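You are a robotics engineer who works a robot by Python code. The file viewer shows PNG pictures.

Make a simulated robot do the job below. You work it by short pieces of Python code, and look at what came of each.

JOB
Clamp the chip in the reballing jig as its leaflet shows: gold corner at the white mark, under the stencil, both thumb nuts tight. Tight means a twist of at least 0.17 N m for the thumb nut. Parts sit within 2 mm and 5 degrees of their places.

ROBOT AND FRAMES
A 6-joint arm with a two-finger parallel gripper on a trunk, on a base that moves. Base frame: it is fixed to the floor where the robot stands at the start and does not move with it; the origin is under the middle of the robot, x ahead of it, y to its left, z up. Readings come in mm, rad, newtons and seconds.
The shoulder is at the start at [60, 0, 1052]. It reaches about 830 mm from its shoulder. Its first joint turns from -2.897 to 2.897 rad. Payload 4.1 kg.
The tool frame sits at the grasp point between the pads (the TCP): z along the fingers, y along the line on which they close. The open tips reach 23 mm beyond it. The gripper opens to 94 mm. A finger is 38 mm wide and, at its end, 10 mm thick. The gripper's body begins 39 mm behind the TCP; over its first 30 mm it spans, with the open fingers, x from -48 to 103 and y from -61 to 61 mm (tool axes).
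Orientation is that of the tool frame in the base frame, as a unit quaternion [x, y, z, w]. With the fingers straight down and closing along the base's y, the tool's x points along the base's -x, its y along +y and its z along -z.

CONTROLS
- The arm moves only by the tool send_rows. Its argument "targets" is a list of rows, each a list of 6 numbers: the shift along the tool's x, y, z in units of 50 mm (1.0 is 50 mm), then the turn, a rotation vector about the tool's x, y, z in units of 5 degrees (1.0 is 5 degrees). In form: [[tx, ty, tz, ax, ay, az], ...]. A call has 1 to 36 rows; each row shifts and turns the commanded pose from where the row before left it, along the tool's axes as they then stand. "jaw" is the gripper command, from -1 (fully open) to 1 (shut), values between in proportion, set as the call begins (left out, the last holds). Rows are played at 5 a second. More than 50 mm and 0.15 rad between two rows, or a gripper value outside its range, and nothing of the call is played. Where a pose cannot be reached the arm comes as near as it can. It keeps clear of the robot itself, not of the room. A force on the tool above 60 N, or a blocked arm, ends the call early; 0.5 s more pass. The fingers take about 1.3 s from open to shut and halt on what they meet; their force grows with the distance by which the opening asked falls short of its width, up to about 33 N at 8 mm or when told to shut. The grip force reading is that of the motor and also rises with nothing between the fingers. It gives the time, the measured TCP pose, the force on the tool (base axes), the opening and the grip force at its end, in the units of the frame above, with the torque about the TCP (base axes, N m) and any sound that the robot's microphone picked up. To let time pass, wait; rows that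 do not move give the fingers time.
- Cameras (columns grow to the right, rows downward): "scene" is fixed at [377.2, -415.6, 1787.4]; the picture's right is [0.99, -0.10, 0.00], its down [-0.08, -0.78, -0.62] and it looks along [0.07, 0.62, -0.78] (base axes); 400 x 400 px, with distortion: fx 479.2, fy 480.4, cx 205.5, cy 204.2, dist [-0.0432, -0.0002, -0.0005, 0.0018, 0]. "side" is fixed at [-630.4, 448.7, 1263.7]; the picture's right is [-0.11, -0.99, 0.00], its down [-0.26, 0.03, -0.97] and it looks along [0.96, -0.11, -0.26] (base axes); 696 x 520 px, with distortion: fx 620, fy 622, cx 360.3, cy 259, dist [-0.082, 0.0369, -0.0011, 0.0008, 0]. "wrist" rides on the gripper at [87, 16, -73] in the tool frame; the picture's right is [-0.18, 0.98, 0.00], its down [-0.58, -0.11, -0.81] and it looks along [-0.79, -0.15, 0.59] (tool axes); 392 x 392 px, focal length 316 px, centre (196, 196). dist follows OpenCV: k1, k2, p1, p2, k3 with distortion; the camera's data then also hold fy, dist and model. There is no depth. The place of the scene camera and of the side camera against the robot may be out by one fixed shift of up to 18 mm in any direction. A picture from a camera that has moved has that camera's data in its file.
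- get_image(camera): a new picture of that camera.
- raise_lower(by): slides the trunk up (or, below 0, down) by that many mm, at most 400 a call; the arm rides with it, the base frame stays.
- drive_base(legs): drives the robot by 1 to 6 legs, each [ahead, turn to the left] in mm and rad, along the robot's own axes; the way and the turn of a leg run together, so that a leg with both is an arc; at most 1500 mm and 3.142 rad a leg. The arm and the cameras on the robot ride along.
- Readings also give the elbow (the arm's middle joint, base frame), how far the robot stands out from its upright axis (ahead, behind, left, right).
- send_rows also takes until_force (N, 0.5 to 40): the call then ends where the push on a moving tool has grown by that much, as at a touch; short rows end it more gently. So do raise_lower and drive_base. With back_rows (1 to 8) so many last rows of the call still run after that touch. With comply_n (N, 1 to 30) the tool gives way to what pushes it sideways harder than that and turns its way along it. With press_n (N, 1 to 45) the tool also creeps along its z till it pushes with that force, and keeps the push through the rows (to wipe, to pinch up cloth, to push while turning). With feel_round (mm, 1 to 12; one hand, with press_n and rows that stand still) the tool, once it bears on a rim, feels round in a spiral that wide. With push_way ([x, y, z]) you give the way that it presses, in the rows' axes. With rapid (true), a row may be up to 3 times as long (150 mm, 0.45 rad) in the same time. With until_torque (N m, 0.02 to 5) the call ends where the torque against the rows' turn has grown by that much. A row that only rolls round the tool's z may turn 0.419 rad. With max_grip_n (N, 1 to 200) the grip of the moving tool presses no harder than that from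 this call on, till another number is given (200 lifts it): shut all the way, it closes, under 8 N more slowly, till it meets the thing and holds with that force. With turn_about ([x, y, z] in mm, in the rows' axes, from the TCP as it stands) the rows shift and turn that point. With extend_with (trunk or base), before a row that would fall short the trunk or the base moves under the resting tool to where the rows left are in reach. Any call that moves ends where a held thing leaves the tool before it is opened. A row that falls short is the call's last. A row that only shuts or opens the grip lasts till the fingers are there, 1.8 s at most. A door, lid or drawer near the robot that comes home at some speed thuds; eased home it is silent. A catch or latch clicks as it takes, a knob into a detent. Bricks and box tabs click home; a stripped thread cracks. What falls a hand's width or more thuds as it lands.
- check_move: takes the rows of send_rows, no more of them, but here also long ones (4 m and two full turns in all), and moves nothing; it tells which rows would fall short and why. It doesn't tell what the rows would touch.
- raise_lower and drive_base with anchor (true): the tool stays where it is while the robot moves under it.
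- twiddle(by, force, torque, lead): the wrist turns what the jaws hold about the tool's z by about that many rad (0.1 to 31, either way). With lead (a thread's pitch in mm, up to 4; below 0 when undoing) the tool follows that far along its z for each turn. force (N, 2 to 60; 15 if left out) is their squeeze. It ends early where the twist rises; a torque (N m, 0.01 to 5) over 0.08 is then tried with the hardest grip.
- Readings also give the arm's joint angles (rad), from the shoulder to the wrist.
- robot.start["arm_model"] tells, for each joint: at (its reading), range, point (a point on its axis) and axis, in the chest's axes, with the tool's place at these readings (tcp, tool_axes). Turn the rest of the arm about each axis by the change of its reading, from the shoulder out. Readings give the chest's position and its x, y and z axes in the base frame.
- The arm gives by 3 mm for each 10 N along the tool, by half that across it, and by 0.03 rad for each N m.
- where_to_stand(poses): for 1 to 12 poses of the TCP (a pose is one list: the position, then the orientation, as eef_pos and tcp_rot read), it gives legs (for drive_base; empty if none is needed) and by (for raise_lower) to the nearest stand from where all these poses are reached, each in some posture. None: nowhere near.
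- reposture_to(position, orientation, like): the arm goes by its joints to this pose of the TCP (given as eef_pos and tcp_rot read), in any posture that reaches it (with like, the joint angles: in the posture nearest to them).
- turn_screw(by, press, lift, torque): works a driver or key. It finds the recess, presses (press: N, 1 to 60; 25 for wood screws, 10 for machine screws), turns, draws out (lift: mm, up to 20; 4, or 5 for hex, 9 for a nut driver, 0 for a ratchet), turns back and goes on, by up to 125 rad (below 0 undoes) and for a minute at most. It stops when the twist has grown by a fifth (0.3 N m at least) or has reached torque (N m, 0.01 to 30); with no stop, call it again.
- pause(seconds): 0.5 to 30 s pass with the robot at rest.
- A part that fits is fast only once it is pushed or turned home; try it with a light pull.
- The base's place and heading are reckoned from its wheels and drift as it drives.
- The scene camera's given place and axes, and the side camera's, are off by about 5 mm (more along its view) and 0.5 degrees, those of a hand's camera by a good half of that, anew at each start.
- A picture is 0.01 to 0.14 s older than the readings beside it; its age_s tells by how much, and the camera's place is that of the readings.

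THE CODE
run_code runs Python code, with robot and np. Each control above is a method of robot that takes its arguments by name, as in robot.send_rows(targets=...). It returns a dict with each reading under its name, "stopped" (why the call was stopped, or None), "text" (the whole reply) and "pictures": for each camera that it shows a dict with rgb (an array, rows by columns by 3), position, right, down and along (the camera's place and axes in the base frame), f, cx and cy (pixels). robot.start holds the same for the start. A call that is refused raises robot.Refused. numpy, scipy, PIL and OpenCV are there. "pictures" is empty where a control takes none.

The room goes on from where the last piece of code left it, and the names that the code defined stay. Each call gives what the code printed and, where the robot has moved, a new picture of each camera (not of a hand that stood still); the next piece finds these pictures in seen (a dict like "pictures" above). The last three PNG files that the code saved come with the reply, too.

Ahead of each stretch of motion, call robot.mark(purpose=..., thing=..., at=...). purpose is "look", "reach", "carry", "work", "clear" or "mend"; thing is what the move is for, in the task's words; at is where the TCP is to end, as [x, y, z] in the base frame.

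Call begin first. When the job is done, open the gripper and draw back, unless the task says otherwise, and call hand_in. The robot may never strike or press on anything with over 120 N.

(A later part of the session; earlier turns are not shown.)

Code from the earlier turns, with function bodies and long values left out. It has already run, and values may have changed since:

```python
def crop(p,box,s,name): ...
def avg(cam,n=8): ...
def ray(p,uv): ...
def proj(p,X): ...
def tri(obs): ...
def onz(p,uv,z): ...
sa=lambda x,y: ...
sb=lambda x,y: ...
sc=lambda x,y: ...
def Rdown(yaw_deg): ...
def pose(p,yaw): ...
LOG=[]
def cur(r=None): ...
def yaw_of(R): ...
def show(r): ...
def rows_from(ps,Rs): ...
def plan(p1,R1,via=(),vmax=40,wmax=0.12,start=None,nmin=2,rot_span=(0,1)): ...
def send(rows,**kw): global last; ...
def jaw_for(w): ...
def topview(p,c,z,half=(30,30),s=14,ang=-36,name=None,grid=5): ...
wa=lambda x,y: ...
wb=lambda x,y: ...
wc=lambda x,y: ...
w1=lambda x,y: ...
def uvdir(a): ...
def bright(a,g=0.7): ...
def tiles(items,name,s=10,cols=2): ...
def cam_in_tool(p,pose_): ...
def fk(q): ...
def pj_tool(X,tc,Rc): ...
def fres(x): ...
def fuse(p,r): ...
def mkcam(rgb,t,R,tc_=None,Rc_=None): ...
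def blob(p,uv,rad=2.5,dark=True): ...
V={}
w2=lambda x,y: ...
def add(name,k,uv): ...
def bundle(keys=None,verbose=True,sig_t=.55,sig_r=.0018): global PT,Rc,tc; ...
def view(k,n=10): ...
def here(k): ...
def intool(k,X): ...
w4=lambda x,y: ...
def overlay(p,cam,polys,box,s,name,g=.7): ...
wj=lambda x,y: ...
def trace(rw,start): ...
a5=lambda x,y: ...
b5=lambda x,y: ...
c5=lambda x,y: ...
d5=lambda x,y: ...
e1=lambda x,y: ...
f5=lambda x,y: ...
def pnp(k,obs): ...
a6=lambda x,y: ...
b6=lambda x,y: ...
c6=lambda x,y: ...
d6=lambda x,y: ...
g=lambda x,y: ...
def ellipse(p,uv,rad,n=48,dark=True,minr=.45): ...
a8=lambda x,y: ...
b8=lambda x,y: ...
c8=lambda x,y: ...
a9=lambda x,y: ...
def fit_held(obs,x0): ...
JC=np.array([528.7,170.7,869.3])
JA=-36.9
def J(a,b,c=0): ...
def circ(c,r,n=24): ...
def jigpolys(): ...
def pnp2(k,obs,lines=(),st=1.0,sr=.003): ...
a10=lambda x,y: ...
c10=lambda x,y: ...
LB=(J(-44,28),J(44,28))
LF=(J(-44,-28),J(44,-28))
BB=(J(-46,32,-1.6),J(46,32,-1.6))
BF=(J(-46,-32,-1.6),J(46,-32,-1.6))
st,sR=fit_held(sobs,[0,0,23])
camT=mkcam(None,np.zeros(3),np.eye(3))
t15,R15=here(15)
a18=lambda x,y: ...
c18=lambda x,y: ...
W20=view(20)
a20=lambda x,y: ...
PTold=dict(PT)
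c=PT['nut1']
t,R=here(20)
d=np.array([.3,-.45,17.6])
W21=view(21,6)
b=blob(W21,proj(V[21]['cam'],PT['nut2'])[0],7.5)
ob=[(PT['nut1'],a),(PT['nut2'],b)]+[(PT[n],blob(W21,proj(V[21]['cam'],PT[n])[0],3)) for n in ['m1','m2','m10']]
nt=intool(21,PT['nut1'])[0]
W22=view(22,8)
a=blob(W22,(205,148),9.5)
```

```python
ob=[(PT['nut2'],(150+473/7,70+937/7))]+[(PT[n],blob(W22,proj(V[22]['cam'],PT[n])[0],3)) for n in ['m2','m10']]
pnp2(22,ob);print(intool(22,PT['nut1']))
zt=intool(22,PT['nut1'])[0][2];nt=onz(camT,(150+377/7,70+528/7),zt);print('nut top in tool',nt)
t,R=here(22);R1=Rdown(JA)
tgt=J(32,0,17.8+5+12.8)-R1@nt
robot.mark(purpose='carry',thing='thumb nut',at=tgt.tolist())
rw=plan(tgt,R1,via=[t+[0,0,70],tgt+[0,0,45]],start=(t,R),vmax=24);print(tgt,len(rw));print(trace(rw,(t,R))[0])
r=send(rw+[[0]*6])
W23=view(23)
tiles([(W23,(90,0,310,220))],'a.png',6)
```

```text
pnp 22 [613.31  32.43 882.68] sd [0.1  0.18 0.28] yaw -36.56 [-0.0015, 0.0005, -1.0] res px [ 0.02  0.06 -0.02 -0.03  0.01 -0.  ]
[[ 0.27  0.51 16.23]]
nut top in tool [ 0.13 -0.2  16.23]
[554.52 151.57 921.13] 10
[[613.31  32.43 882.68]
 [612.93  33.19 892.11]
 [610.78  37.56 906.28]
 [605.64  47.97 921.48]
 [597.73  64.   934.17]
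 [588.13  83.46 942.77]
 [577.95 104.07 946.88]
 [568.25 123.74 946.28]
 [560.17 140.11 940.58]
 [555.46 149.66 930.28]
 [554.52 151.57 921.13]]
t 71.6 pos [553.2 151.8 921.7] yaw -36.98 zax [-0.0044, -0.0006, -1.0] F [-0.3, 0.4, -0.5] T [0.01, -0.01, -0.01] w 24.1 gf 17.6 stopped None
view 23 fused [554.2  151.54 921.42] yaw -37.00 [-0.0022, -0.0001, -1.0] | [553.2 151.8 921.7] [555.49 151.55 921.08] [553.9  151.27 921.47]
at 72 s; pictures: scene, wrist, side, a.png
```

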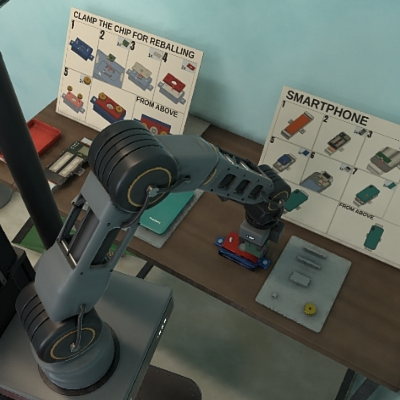

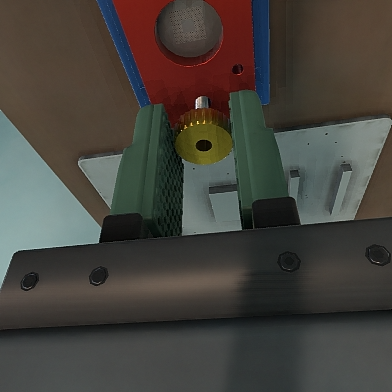

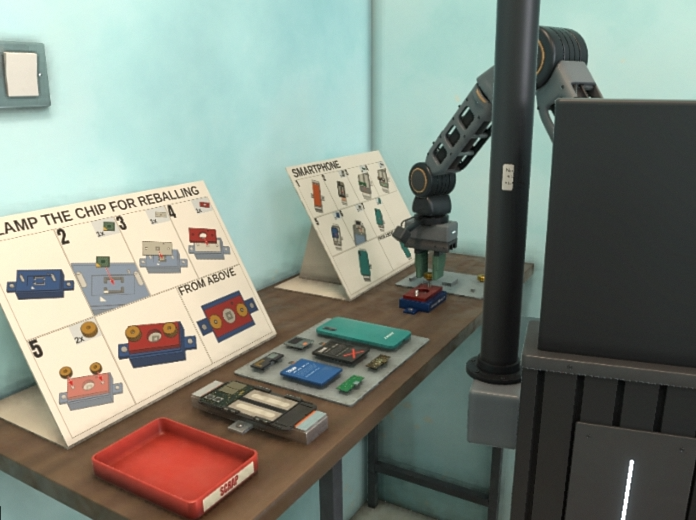

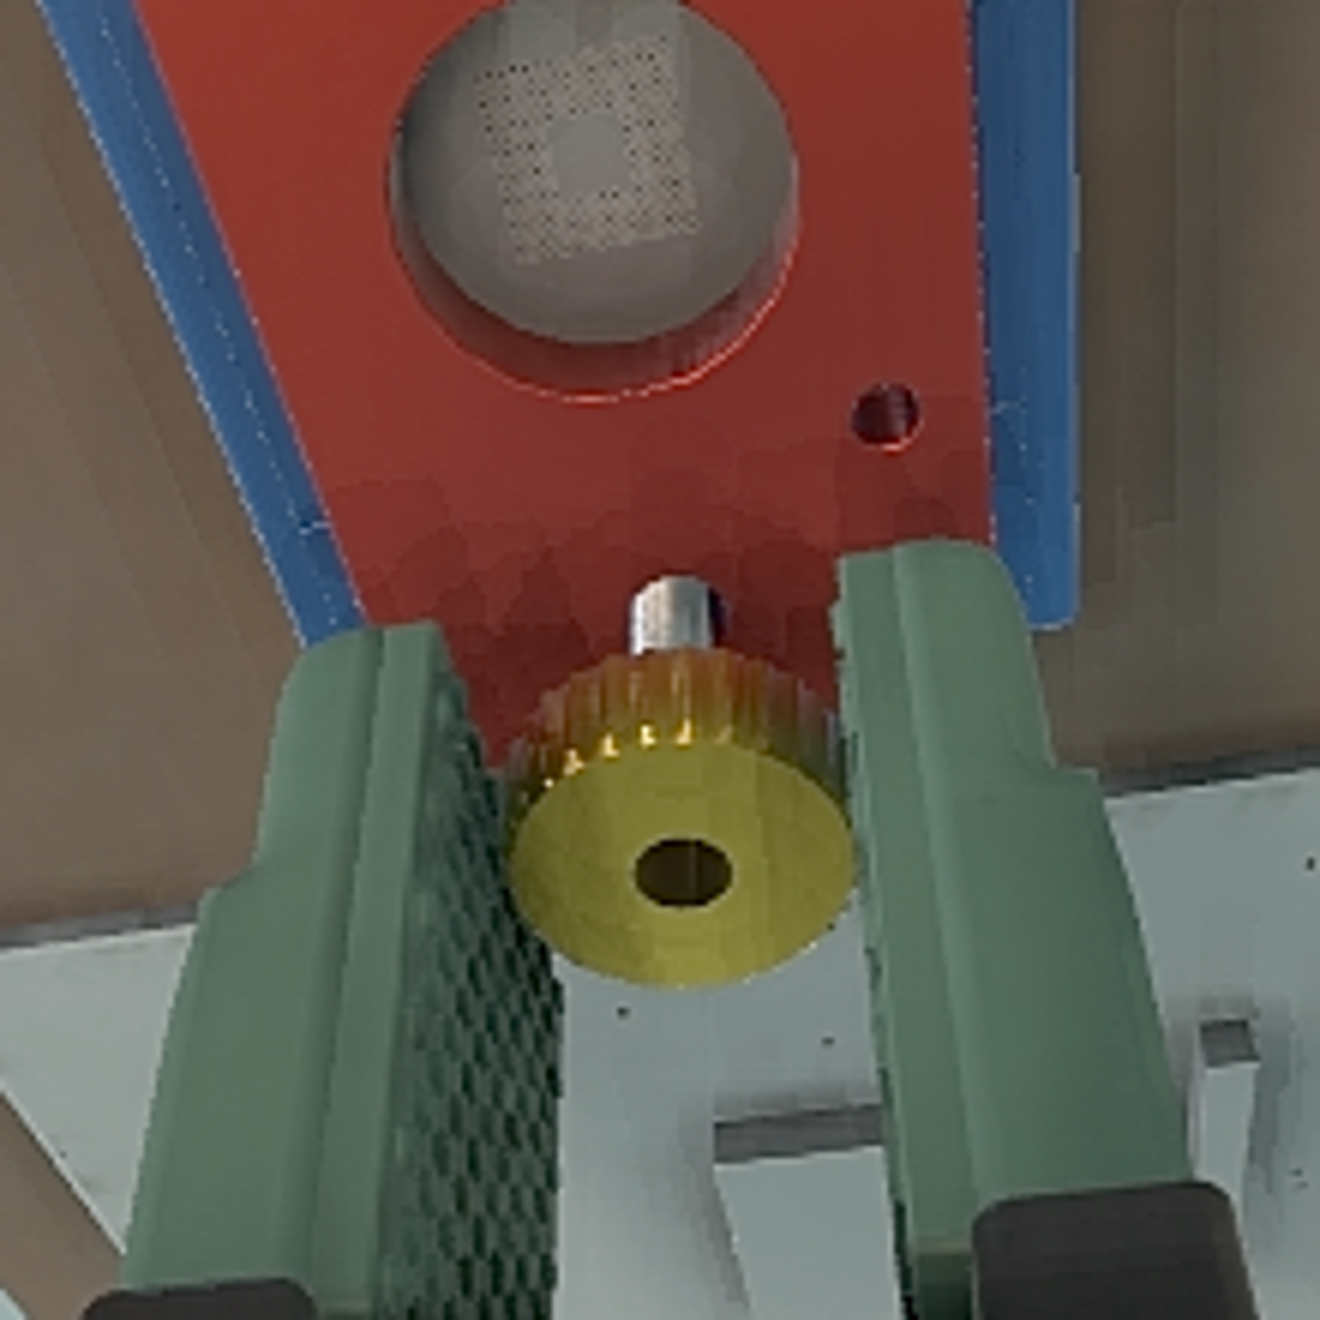

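```python
a23=lambda x,y:(90+x/6,y/6)
SCt=t15+R15@st
ob=[(J(24,-28),a23(303,529)),(J(24,28),a23(1018,406)),(SCt,a23(587,152)),(J(32,0,7.4),a23(671,610)),(PT['m6'],blob(W23,a23(623,1012),2)),(PT['m20'],blob(W23,a23(828,1042),2)),(PT['m12'],blob(W23,a23(1310,862),2))]
ln=[(*LF,a23(115,70)),(*LF,a23(212,310)),(*LB,a23(1016,210)),(*LB,a23(1018,480)),(*BF,a23(33,5)),(*BF,a23(298,640)),(*BB,a23(1080,20)),(*BB,a23(1081,600))]
pnp2(23,ob,ln)
s_=intool(23,J(32,0,17.8))[0];print('stud tip in tool',s_,'nut top',nt,'diff',s_-nt-[0,0,12.8])
overlay(W23,V[23]['cam'],jigpolys()+[circ(J(32,0,7.4),3)],(150,50,280,150),9,'a.png')
```

```text
pnp 23 [554.48 152.64 921.3 ] sd [0.15 0.17 0.24] yaw -37.19 [0.0033, -0.0034, -1.0] res px [-0.82  0.1   0.7  -0.14 -0.02 -0.26 -0.37  1.07  0.08  0.21  0.03  0.16 -0.08 -0.14  0.42  0.01  0.02  0.93  0.49  0.18 -1.15 -0.73]
stud tip in tool [-0.38 -1.01 34.2 ] nut top [ 0.13 -0.2  16.23] diff [-0.51 -0.81  5.17]
at 72 s; pictures: a.png
```

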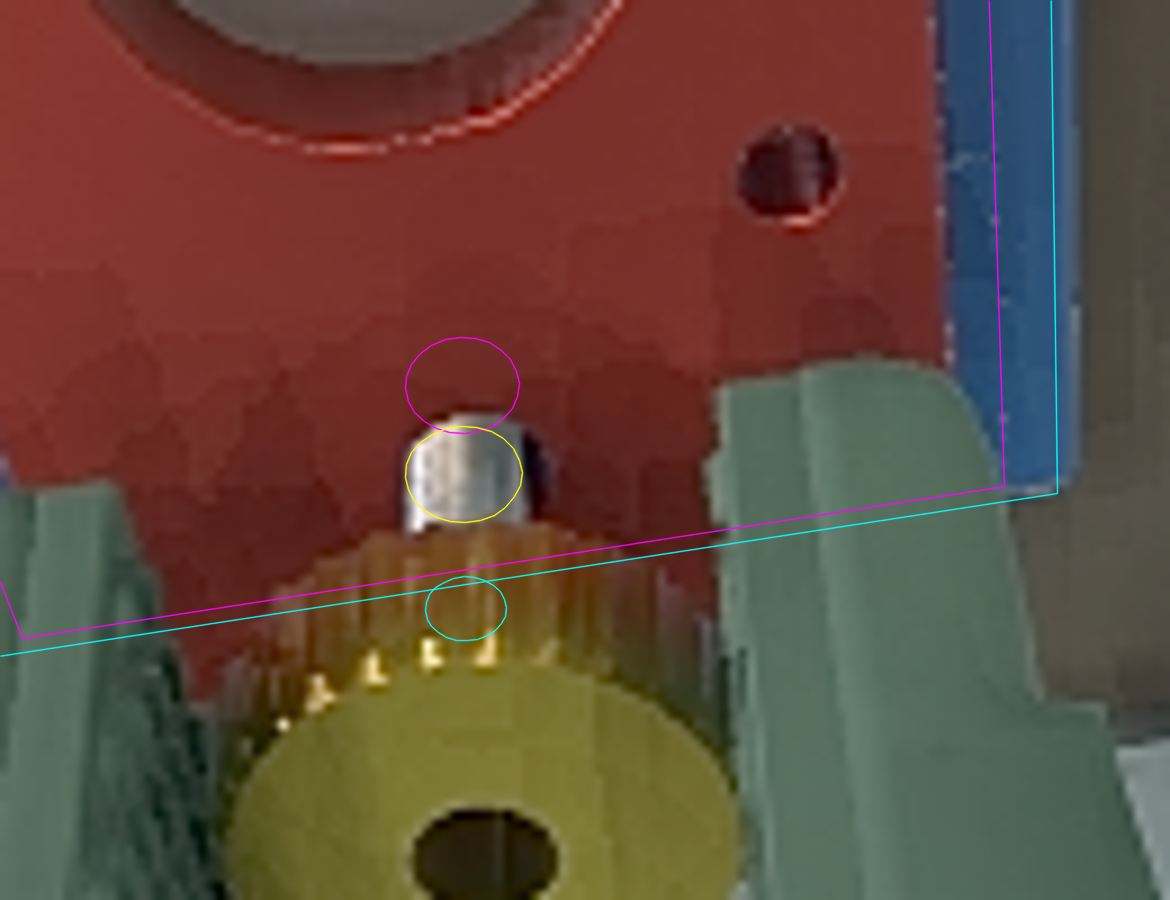

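```python
t,R=here(23)
robot.mark(purpose='carry',thing='thumb nut',at=(t+R@[-.4,-.7,7]).tolist())
rw=np.array([[0,0,s/50,0,0,0] for s in [1.2,1.5,1.5,1.2,1,1,1,1,1,1]]);rw[0,:2]=np.array([-.5,-.7])/50
r=send(rw.tolist(),until_force=5);print(r['text'])
W24=view(24)
tiles([(W24,(90,0,310,220))],'a.png',6)
```

```text
t 73.8 pos [554.6 150.9 910.1] yaw -36.83 zax [0.0, 0.0, -1.0] F [-0.3, -0.6, 1.5] T [-0.06, 0.06, 0.03] w 24.1 gf 17.0 stopped None
time: 73.8
eef_pos: [554.6, 150.9, 910.1]
tcp_rot: [0.316, 0.949, 0.0, 0.0]
wrist_force: [-0.3, -0.6, 1.5]
ft_torque: [-0.06, 0.06, 0.03]
width: 24.1
finger_force: 17.0
joint angles: [-0.929, 0.49, 0.0, 1.908, 0.0, 0.744, 1.129]
elbow: [328.0, 31.3, 1310.6]
joints allow a turn about the tool's z of: [1.745, -4.014]
trunk travel left (down, up): [-482.0, 108.0]
robot x, y, heading: [118.6, -27.1, -0.443]
stands out: [375.0, 261.0, 404.0, 268.0]
chest position: [116.0, -25.9, 1052.4]
chest axes: [[0.9033, -0.4289, 0.0], [0.4289, 0.9033, 0.0001], [0.0, -0.0001, 1.0]]
view 24 fused [554.39 151.05 910.36] yaw -36.89 [0.0001, 0.0003, -1.0] | [554.6 150.9 910.1] [554.99 151.6  910.48] [553.57 150.64 910.49]
at 74 s; pictures: scene, wrist, side, a.png
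```

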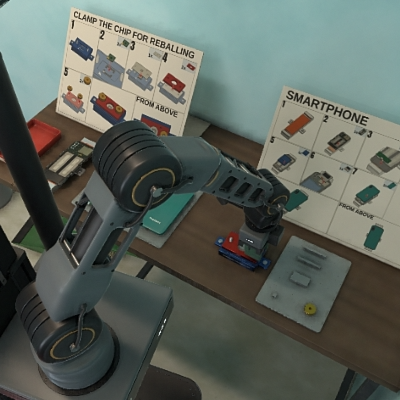

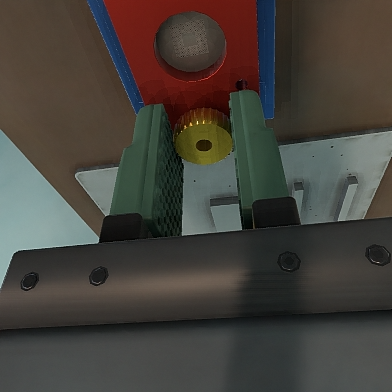

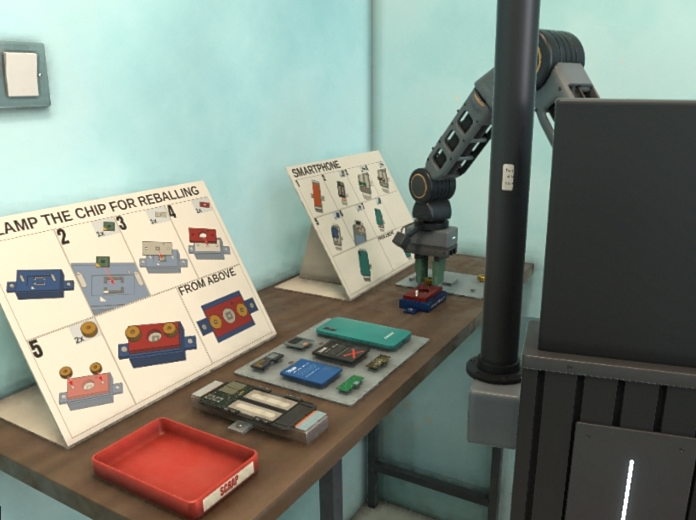

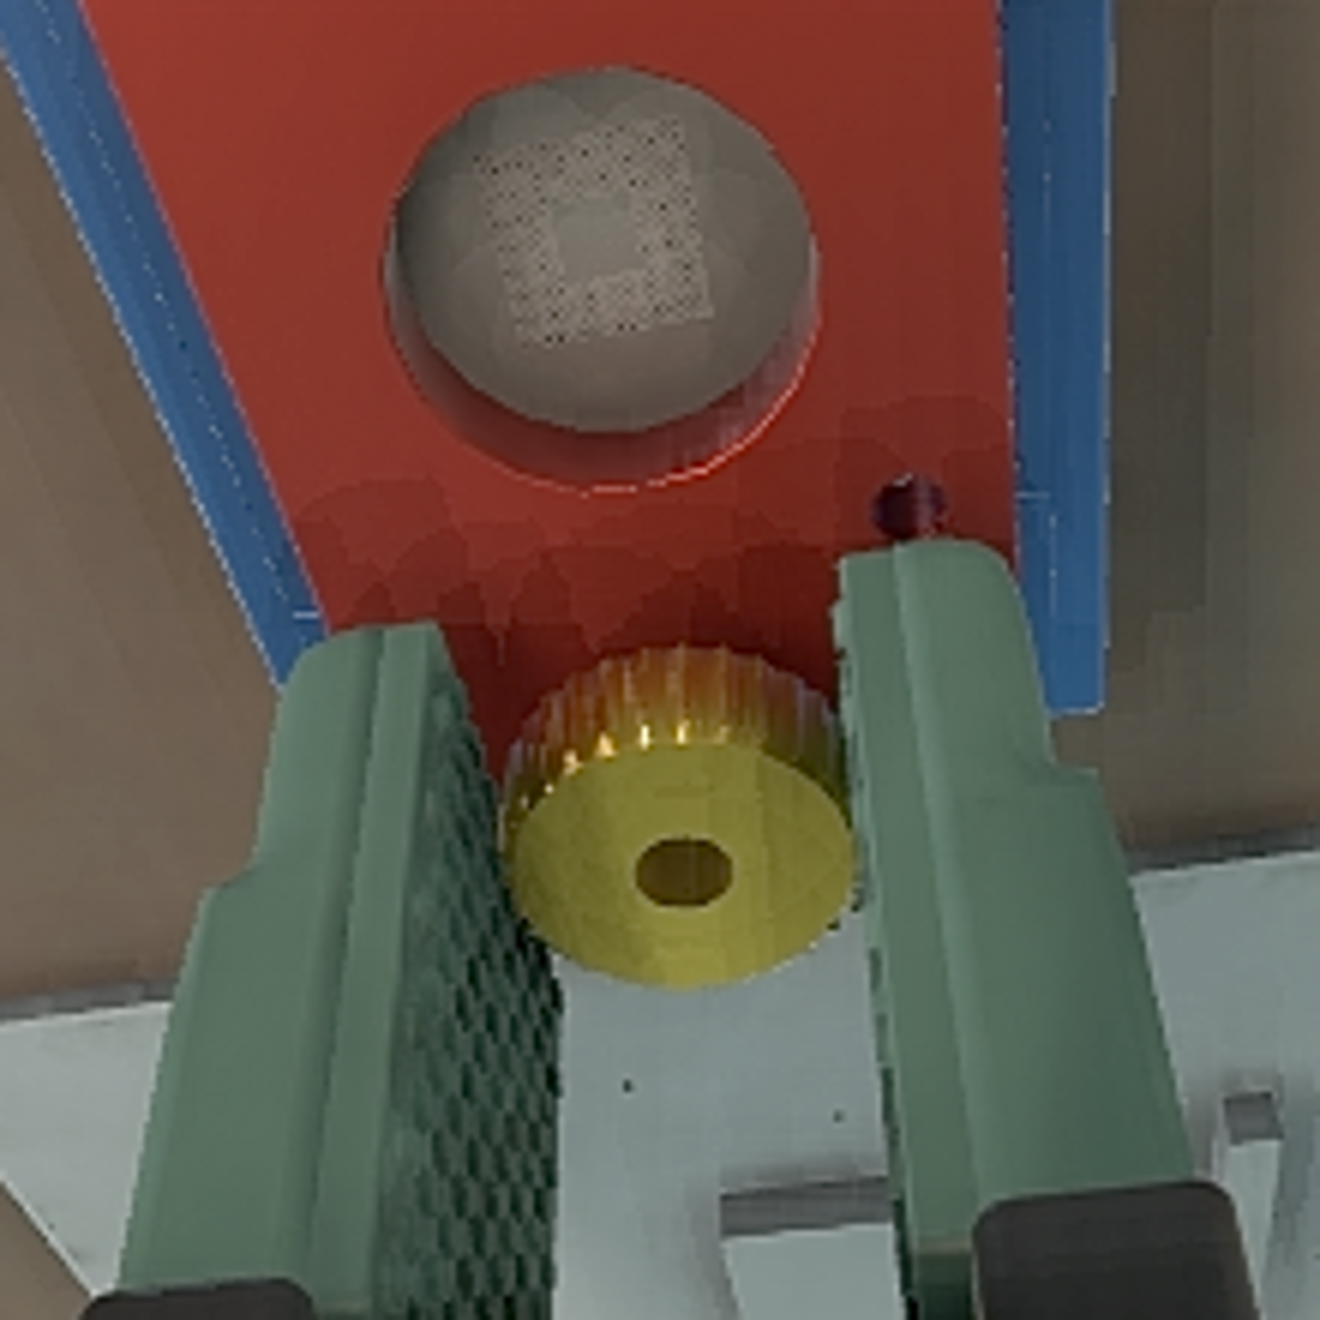

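```python
D1=avg('side');S1_=avg('scene')
tiles([(D1,(395,255,455,320)),(D1,(455,262,500,300))],'a.png',13)
tiles([(S1_,(250,275,330,335))],'b.png',12)
r=robot.pause(seconds=0.6);print(r['wrist_force'],r['ft_torque'])
```

```text
[-0.9, -0.8, 2.0] [-0.01, 0.06, 0.01]
at 74 s; pictures: scene, wrist, side, a.png, b.png
```

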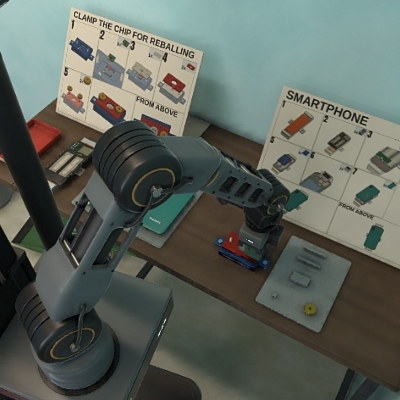

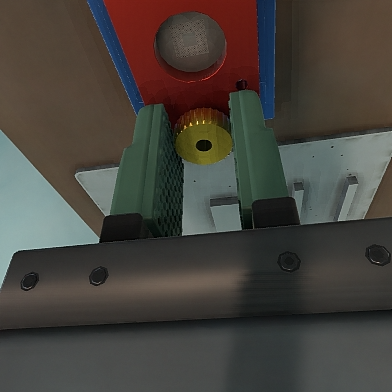

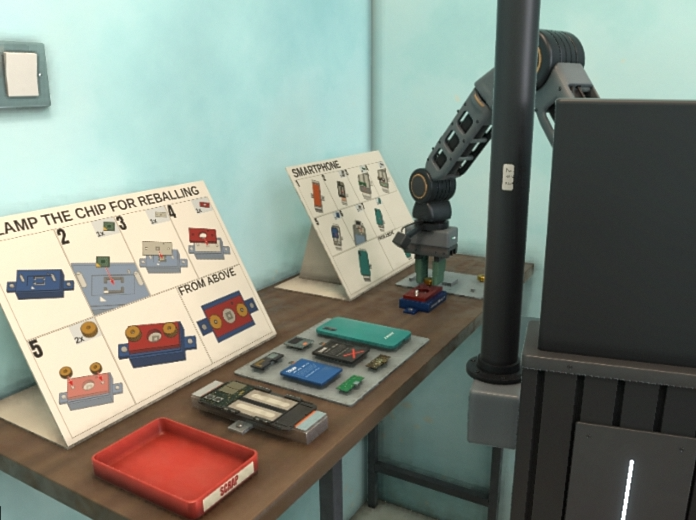

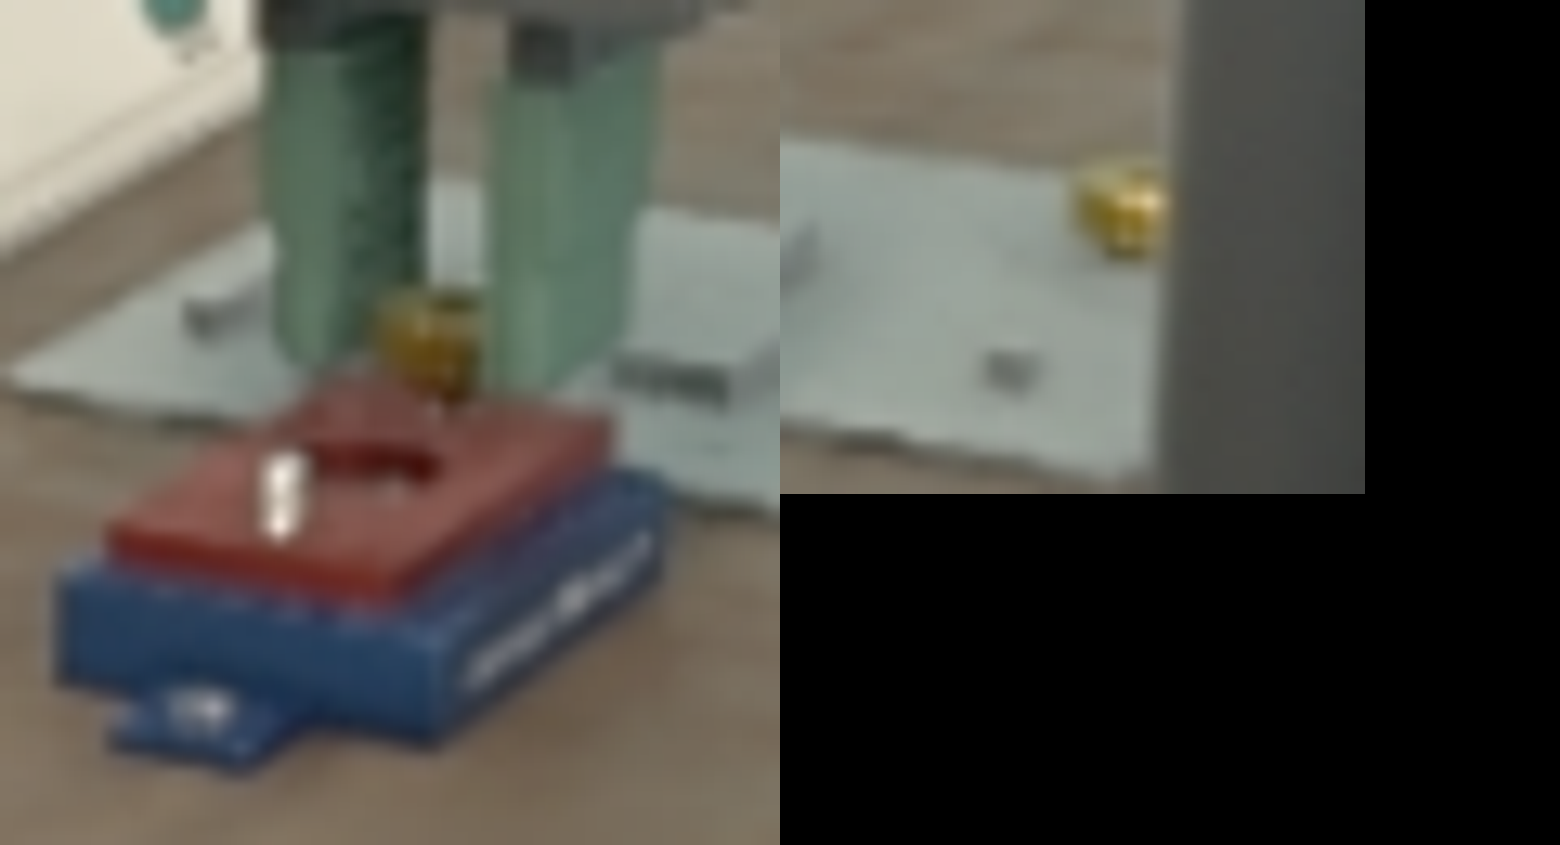

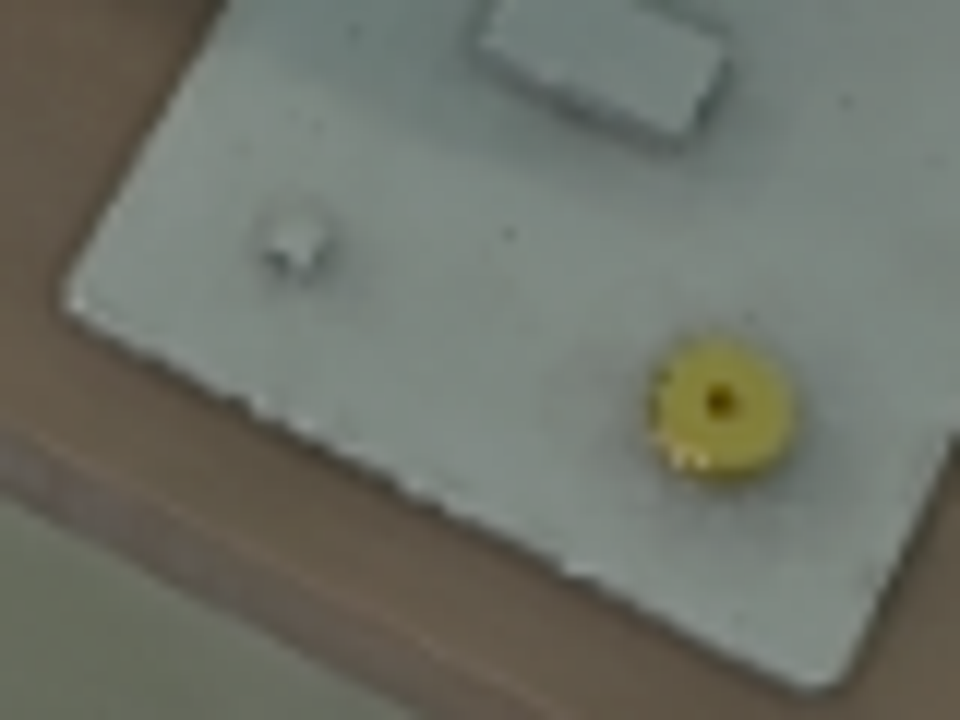

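```python
robot.mark(purpose='work',thing='thumb nut',at=[554.4,151.2,906])
last=robot.twiddle(by=10,force=15,torque=0.24,lead=1.0);LOG.append(last);print(last['text'])
W25=view(25)
tiles([(W25,(90,0,310,220))],'a.png',6)
```

```text
time: 111.0
eef_pos: [553.2, 150.7, 907.8]
tcp_rot: [0.576, 0.817, -0.004, 0.003]
wrist_force: [0.0, -0.6, 1.0]
mean force: [-0.07, -0.06, 0.1]
ft_torque: [-0.02, 0.01, -0.02]
width: 37.8
finger_force: 0.0
joint angles: [-0.932, 0.497, 0.0, 1.906, -0.014, 0.744, 1.728]
elbow: [330.0, 38.0, 1309.3]
trunk travel left (down, up): [-482.0, 108.0]
robot x, y, heading: [118.6, -27.1, -0.443]
stands out: [374.0, 261.0, 450.0, 268.0]
chest position: [116.1, -25.7, 1052.4]
chest axes: [[0.9034, -0.4289, 0.0], [0.4289, 0.9034, -0.0001], [0.0, 0.0001, 1.0]]
fingers rolled: 10.001
strokes: 4
view 25 fused [553.79 150.79 907.97] yaw -70.39 [0.0006, -0.0113, -0.9999] | [553.2 150.7 907.8] [554.47 151.26 908.2 ] [553.71 150.42 907.9 ]
at 111 s; pictures: scene, wrist, side, a.png
```

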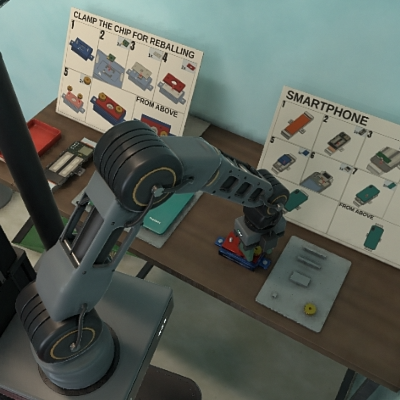

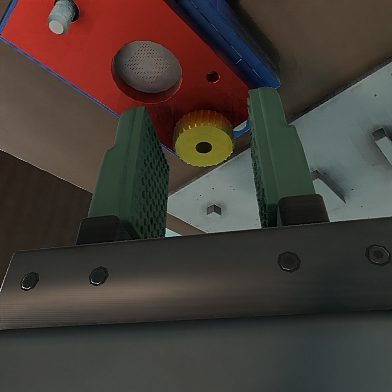

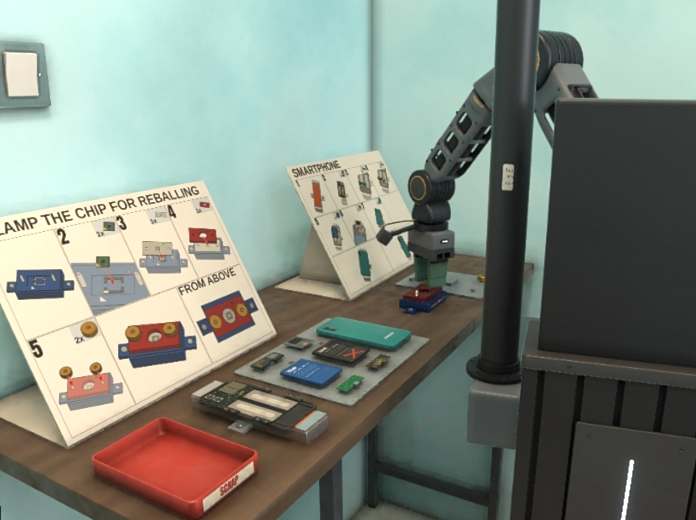

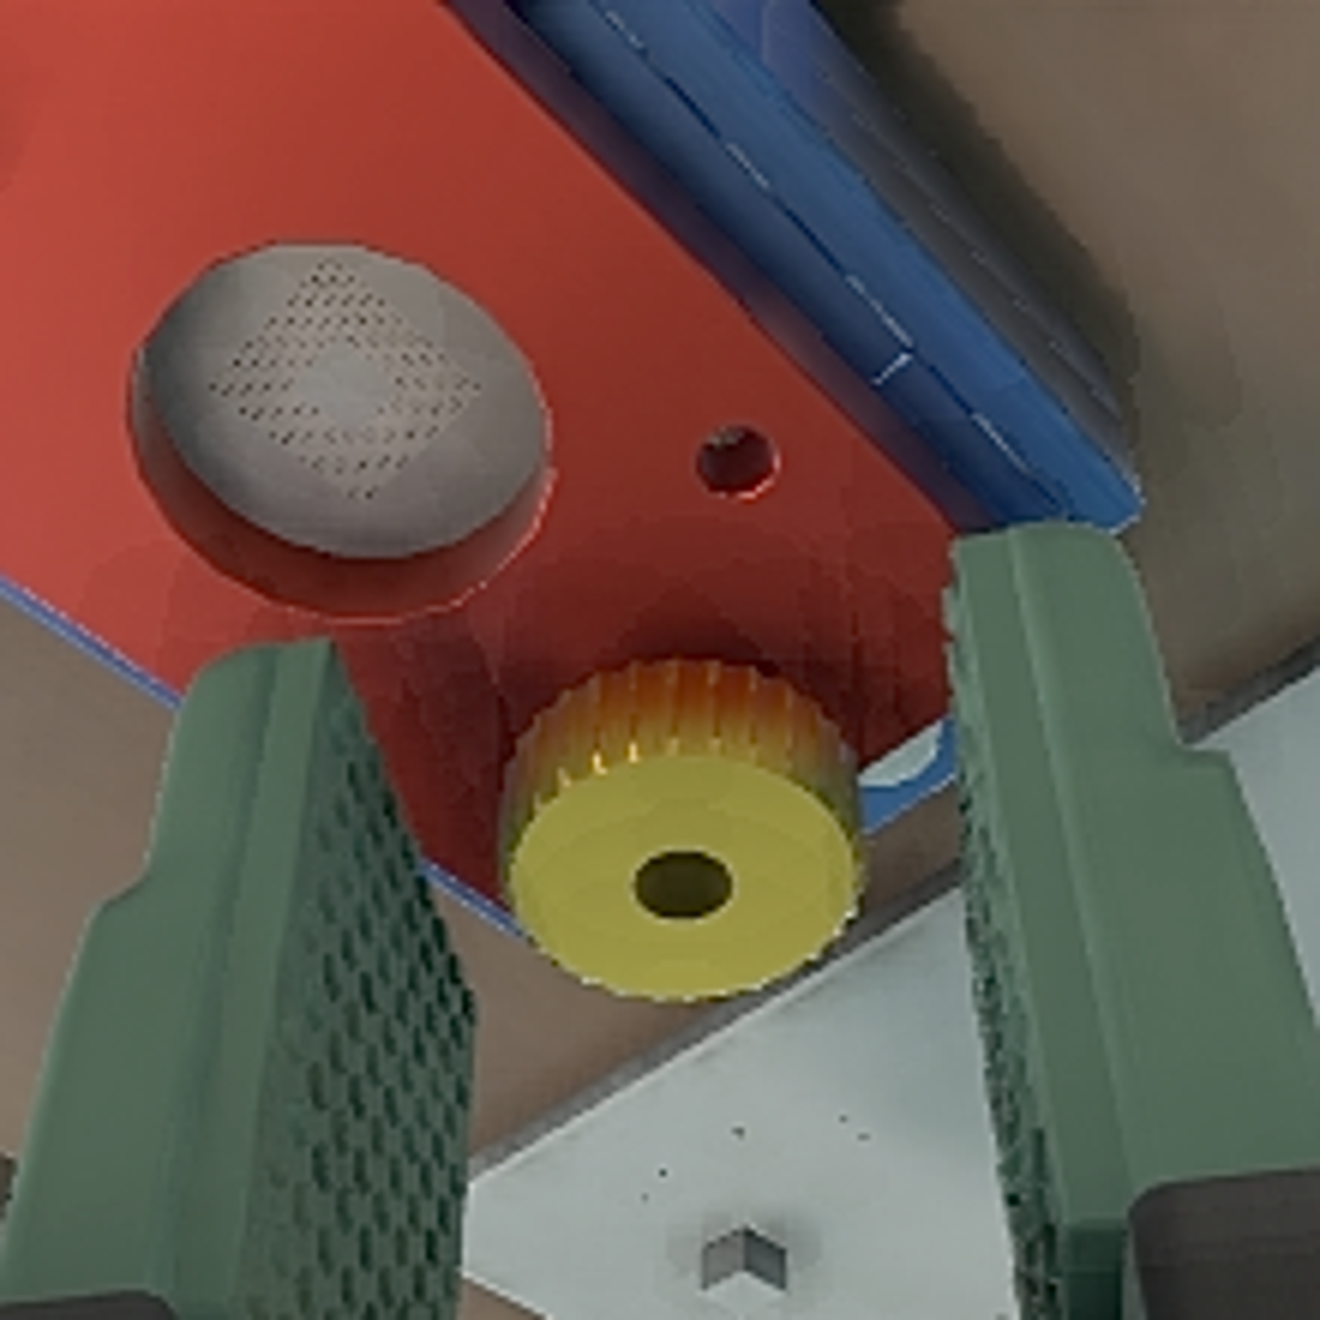

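```python
def nut_height(k,uv,su_):
    o,d=ray(V[k]['cam'],uv);A=J(su_,0);w=(A-o)[:2];s=w@d[:2]/(d[:2]@d[:2]);X=o+s*d
    print('nut top',X,'off axis',np.linalg.norm((X-A)[:2]),'over land',X[2]-JC[2],'in tool',intool(k,X));return X
pnp2(24,[(J(24,-28),a23(295,618)),(J(24,28),a23(1048,494)),(SCt,a23(599,233)),(PT['m6'],blob(W24,a23(628,1085),2)),(PT['m20'],blob(W24,a23(838,1116),2))],[(*LF,a23(65,100)),(*LF,a23(225,460)),(*LB,a23(1048,180)),(*LB,a23(1050,580))])
nut_height(24,a23(684,872),32)
for n in PT:
    q=proj(V[25]['cam'],PT[n])[0]
    if 90<q[0]<310 and 0<q[1]<220 and n[0] in 'm': print(n,(q-[90,0])*6)
pnp2(25,[(J(24,28),a23(908,357)),(SCt,a23(345,383)),(J(-32,0,17.8),(58.3,28.5)),(PT['m2'],blob(W25,a23(662,1172),1.6)),(PT['m3'],blob(W25,a23(739,1132),1.6))][:3],[(*LB,a23(625,35)),(*LB,a23(1020,468))])
nut_height(25,a23(684,885),32)
tiles([(W25,(30,0,110,60))],'a.png',10)
```

```text
pnp 24 [554.07 152.01 910.25] sd [0.18 0.16 0.28] yaw -37.07 [0.0039, -0.0014, -1.0] res px [-0.68 -0.07  0.47 -0.15 -0.56  0.3  -0.07  0.28 -0.07  0.    1.8   0.17 -0.33  0.32]
nut top [554.34 151.54 893.39] off axis 0.07101456327260018 over land 24.089474839410286 in tool [[-0.44 -0.24 16.86]]
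m2 [ 689.57 1266.86]
m3 [ 652.93 1193.6 ]
m4 [ 669.09 1167.73]
m6 [1019.59 1035.46]
m11 [ 871.71 1129.42]
m14 [1270.    911.94]
m20 [1257.19  980.65]
m21 [1050.97 1274.56]
pnp 25 [554.31 152.54 907.84] sd [0.12 0.18 0.29] yaw -70.45 [0.0022, -0.0129, -0.9999] res px [ 0.61 -0.51  0.13  0.27 -0.02 -0.29 -0.54 -0.42]
nut top [554.31 151.49 891.88] off axis 0.025544459403189133 over land 22.581795692400647 in tool [[-0.79 -0.31 15.97]]
at 111 s; pictures: a.png
```

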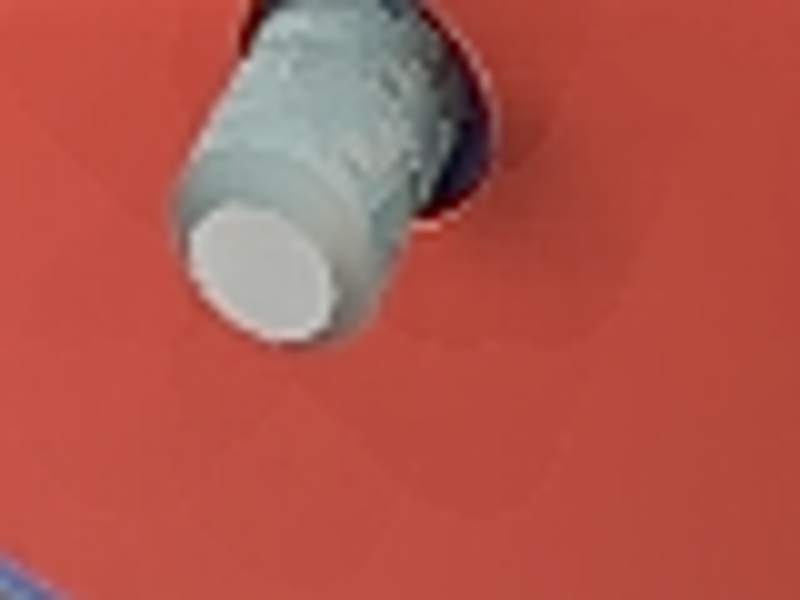

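```python
robot.mark(purpose='work',thing='thumb nut',at=[554.3,151.4,905.4])
last=robot.twiddle(by=22,force=15,torque=0.24,lead=1.0);LOG.append(last);print(last['text'])
W26=view(26)
tiles([(W26,(0,0,392,240))],'a.png',3)
```

```text
time: 177.5
eef_pos: [553.8, 150.7, 903.8]
tcp_rot: [0.651, 0.759, -0.006, 0.006]
wrist_force: [0.1, 0.2, 0.4]
mean force: [-0.17, -0.02, -0.05]
ft_torque: [0.01, 0.02, -0.01]
width: 37.4
finger_force: 0.1
joint angles: [-0.935, 0.506, 0.0, 1.906, -0.021, 0.737, 1.925]
elbow: [330.1, 35.7, 1305.2]
trunk travel left (down, up): [-482.0, 108.0]
robot x, y, heading: [118.6, -27.1, -0.443]
stands out: [374.0, 261.0, 459.0, 268.0]
chest position: [116.1, -25.7, 1052.4]
chest axes: [[0.9034, -0.4289, 0.0], [0.4289, 0.9034, -0.0001], [0.0, 0.0001, 1.0]]
fingers rolled: 16.127
strokes: 7
stopped: the twist at the wrist rose to the torque asked for
view 26 fused [553.74 151.29 903.93] yaw -81.25 [0.0011, -0.0169, -0.9999] | [553.8 150.7 903.8] [553.99 152.36 904.  ] [553.43 150.82 904.  ]
at 178 s; pictures: scene, wrist, side, a.png
```

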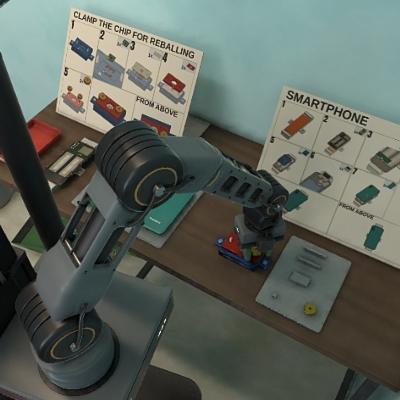

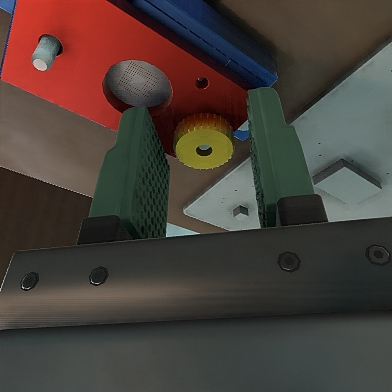

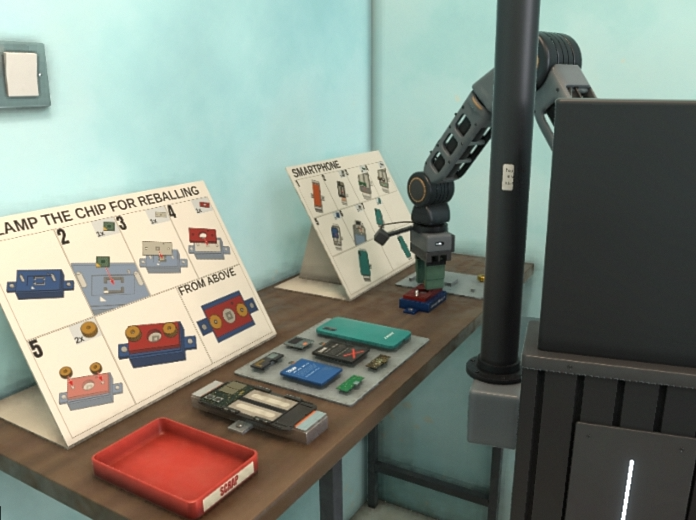

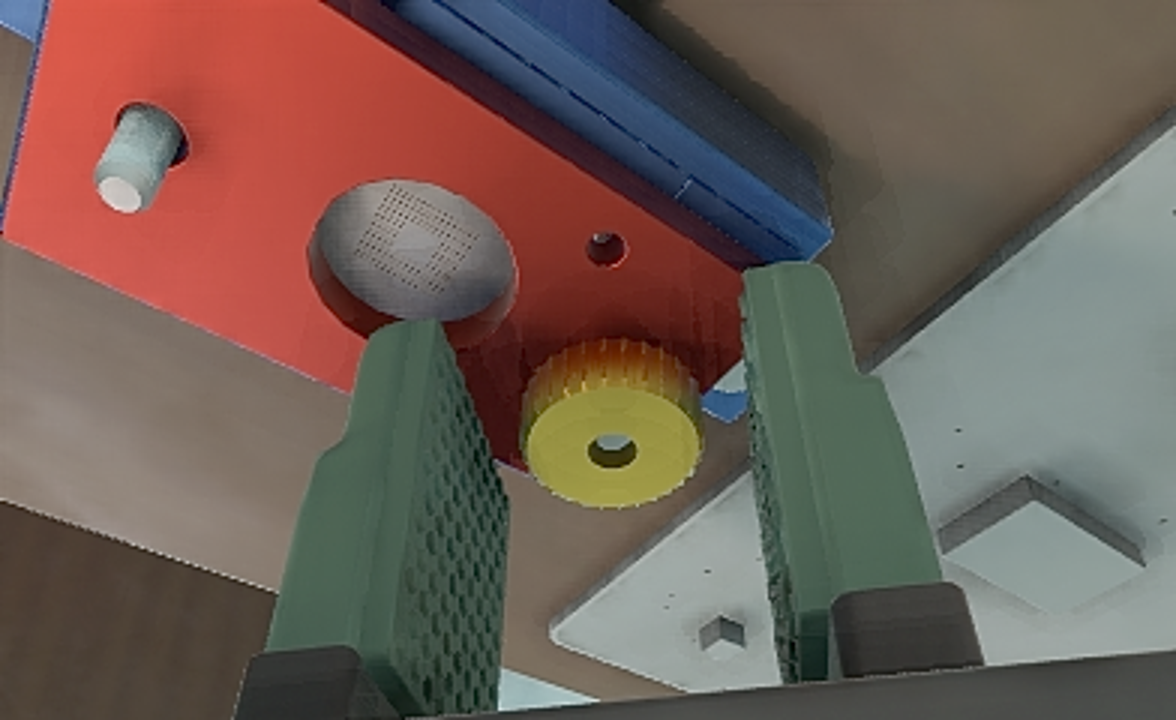

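```python
g=lambda x,y:(x/3,y/3)
pnp2(26,[(J(24,28),g(690,180)),(SCt,g(415,235)),(J(-32,0,17.8),g(120,194)),(PT['m3'],blob(W26,g(667,597),1.6))][:3],[(*LB,g(450,12)),(*LB,g(780,240))])
nut_height(26,g(612,451),32)
t,R=here(26)
tgt=PT['nut2']+[0,0,23.9+7]
robot.mark(purpose='reach',thing='second thumb nut',at=tgt.tolist())
rw=plan(tgt,Rdown(JA),via=[t+[0,0,50],t+[0,0,45],tgt+[0,0,50]],start=(t,R),vmax=28,rot_span=(.15,.95));print(tgt,len(rw));print(trace(rw,(t,R))[0])
r=send(rw+[[0]*6],jaw=jaw_for(36))
W27=view(27)
tiles([(W27,(90,0,310,220))],'a.png',6)
for n in PT:
    q=proj(V[27]['cam'],PT[n])[0]
    if 90<q[0]<310 and 0<q[1]<220 and n[0] in 'mn': print(n,(q-[90,0])*6)
```

```text
pnp 26 [554.54 152.55 903.65] sd [0.11 0.16 0.25] yaw -81.25 [-0.0002, -0.0186, -0.9998] res px [ 0.17 -0.53 -0.46  2.3   0.19 -0.16  0.09 -0.11]
nut top [554.33 151.49 889.32] off axis 0.03989010164842337 over land 20.024840411464993 in tool [[-0.76 -0.33 14.34]]
[647.18   7.1  897.35] 11
[[554.54 152.55 903.65]
 [554.6  152.46 913.82]
 [556.16 150.   929.31]
 [564.69 136.61 940.9 ]
 [577.19 116.98 943.68]
 [590.82  95.59 942.71]
 [604.69  73.8  939.5 ]
 [618.05  52.82 934.41]
 [630.09  33.92 927.4 ]
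 [639.81  18.66 918.24]
 [645.75   9.33 907.04]
 [647.18   7.1  897.35]]
t 180.1 pos [646.1   7.1 895.5] yaw -36.73 zax [-0.0013, 0.0025, -1.0] F [0.9, -0.1, -0.4] T [0.01, 0.03, 0.01] w 36.1 gf 0.2 stopped None
view 27 fused [646.16   7.09 895.22] yaw -36.78 [-0.0009, 0.0014, -1.0] | [646.1   7.1 895.5] [646.64   7.8  894.76] [645.73   6.37 895.4 ]
m8 [907.7  464.04]
m9 [1031.16  564.28]
nut2 [694.   757.33]
nut1 [577.34 163.39]
at 180 s; pictures: scene, wrist, side, a.png
```

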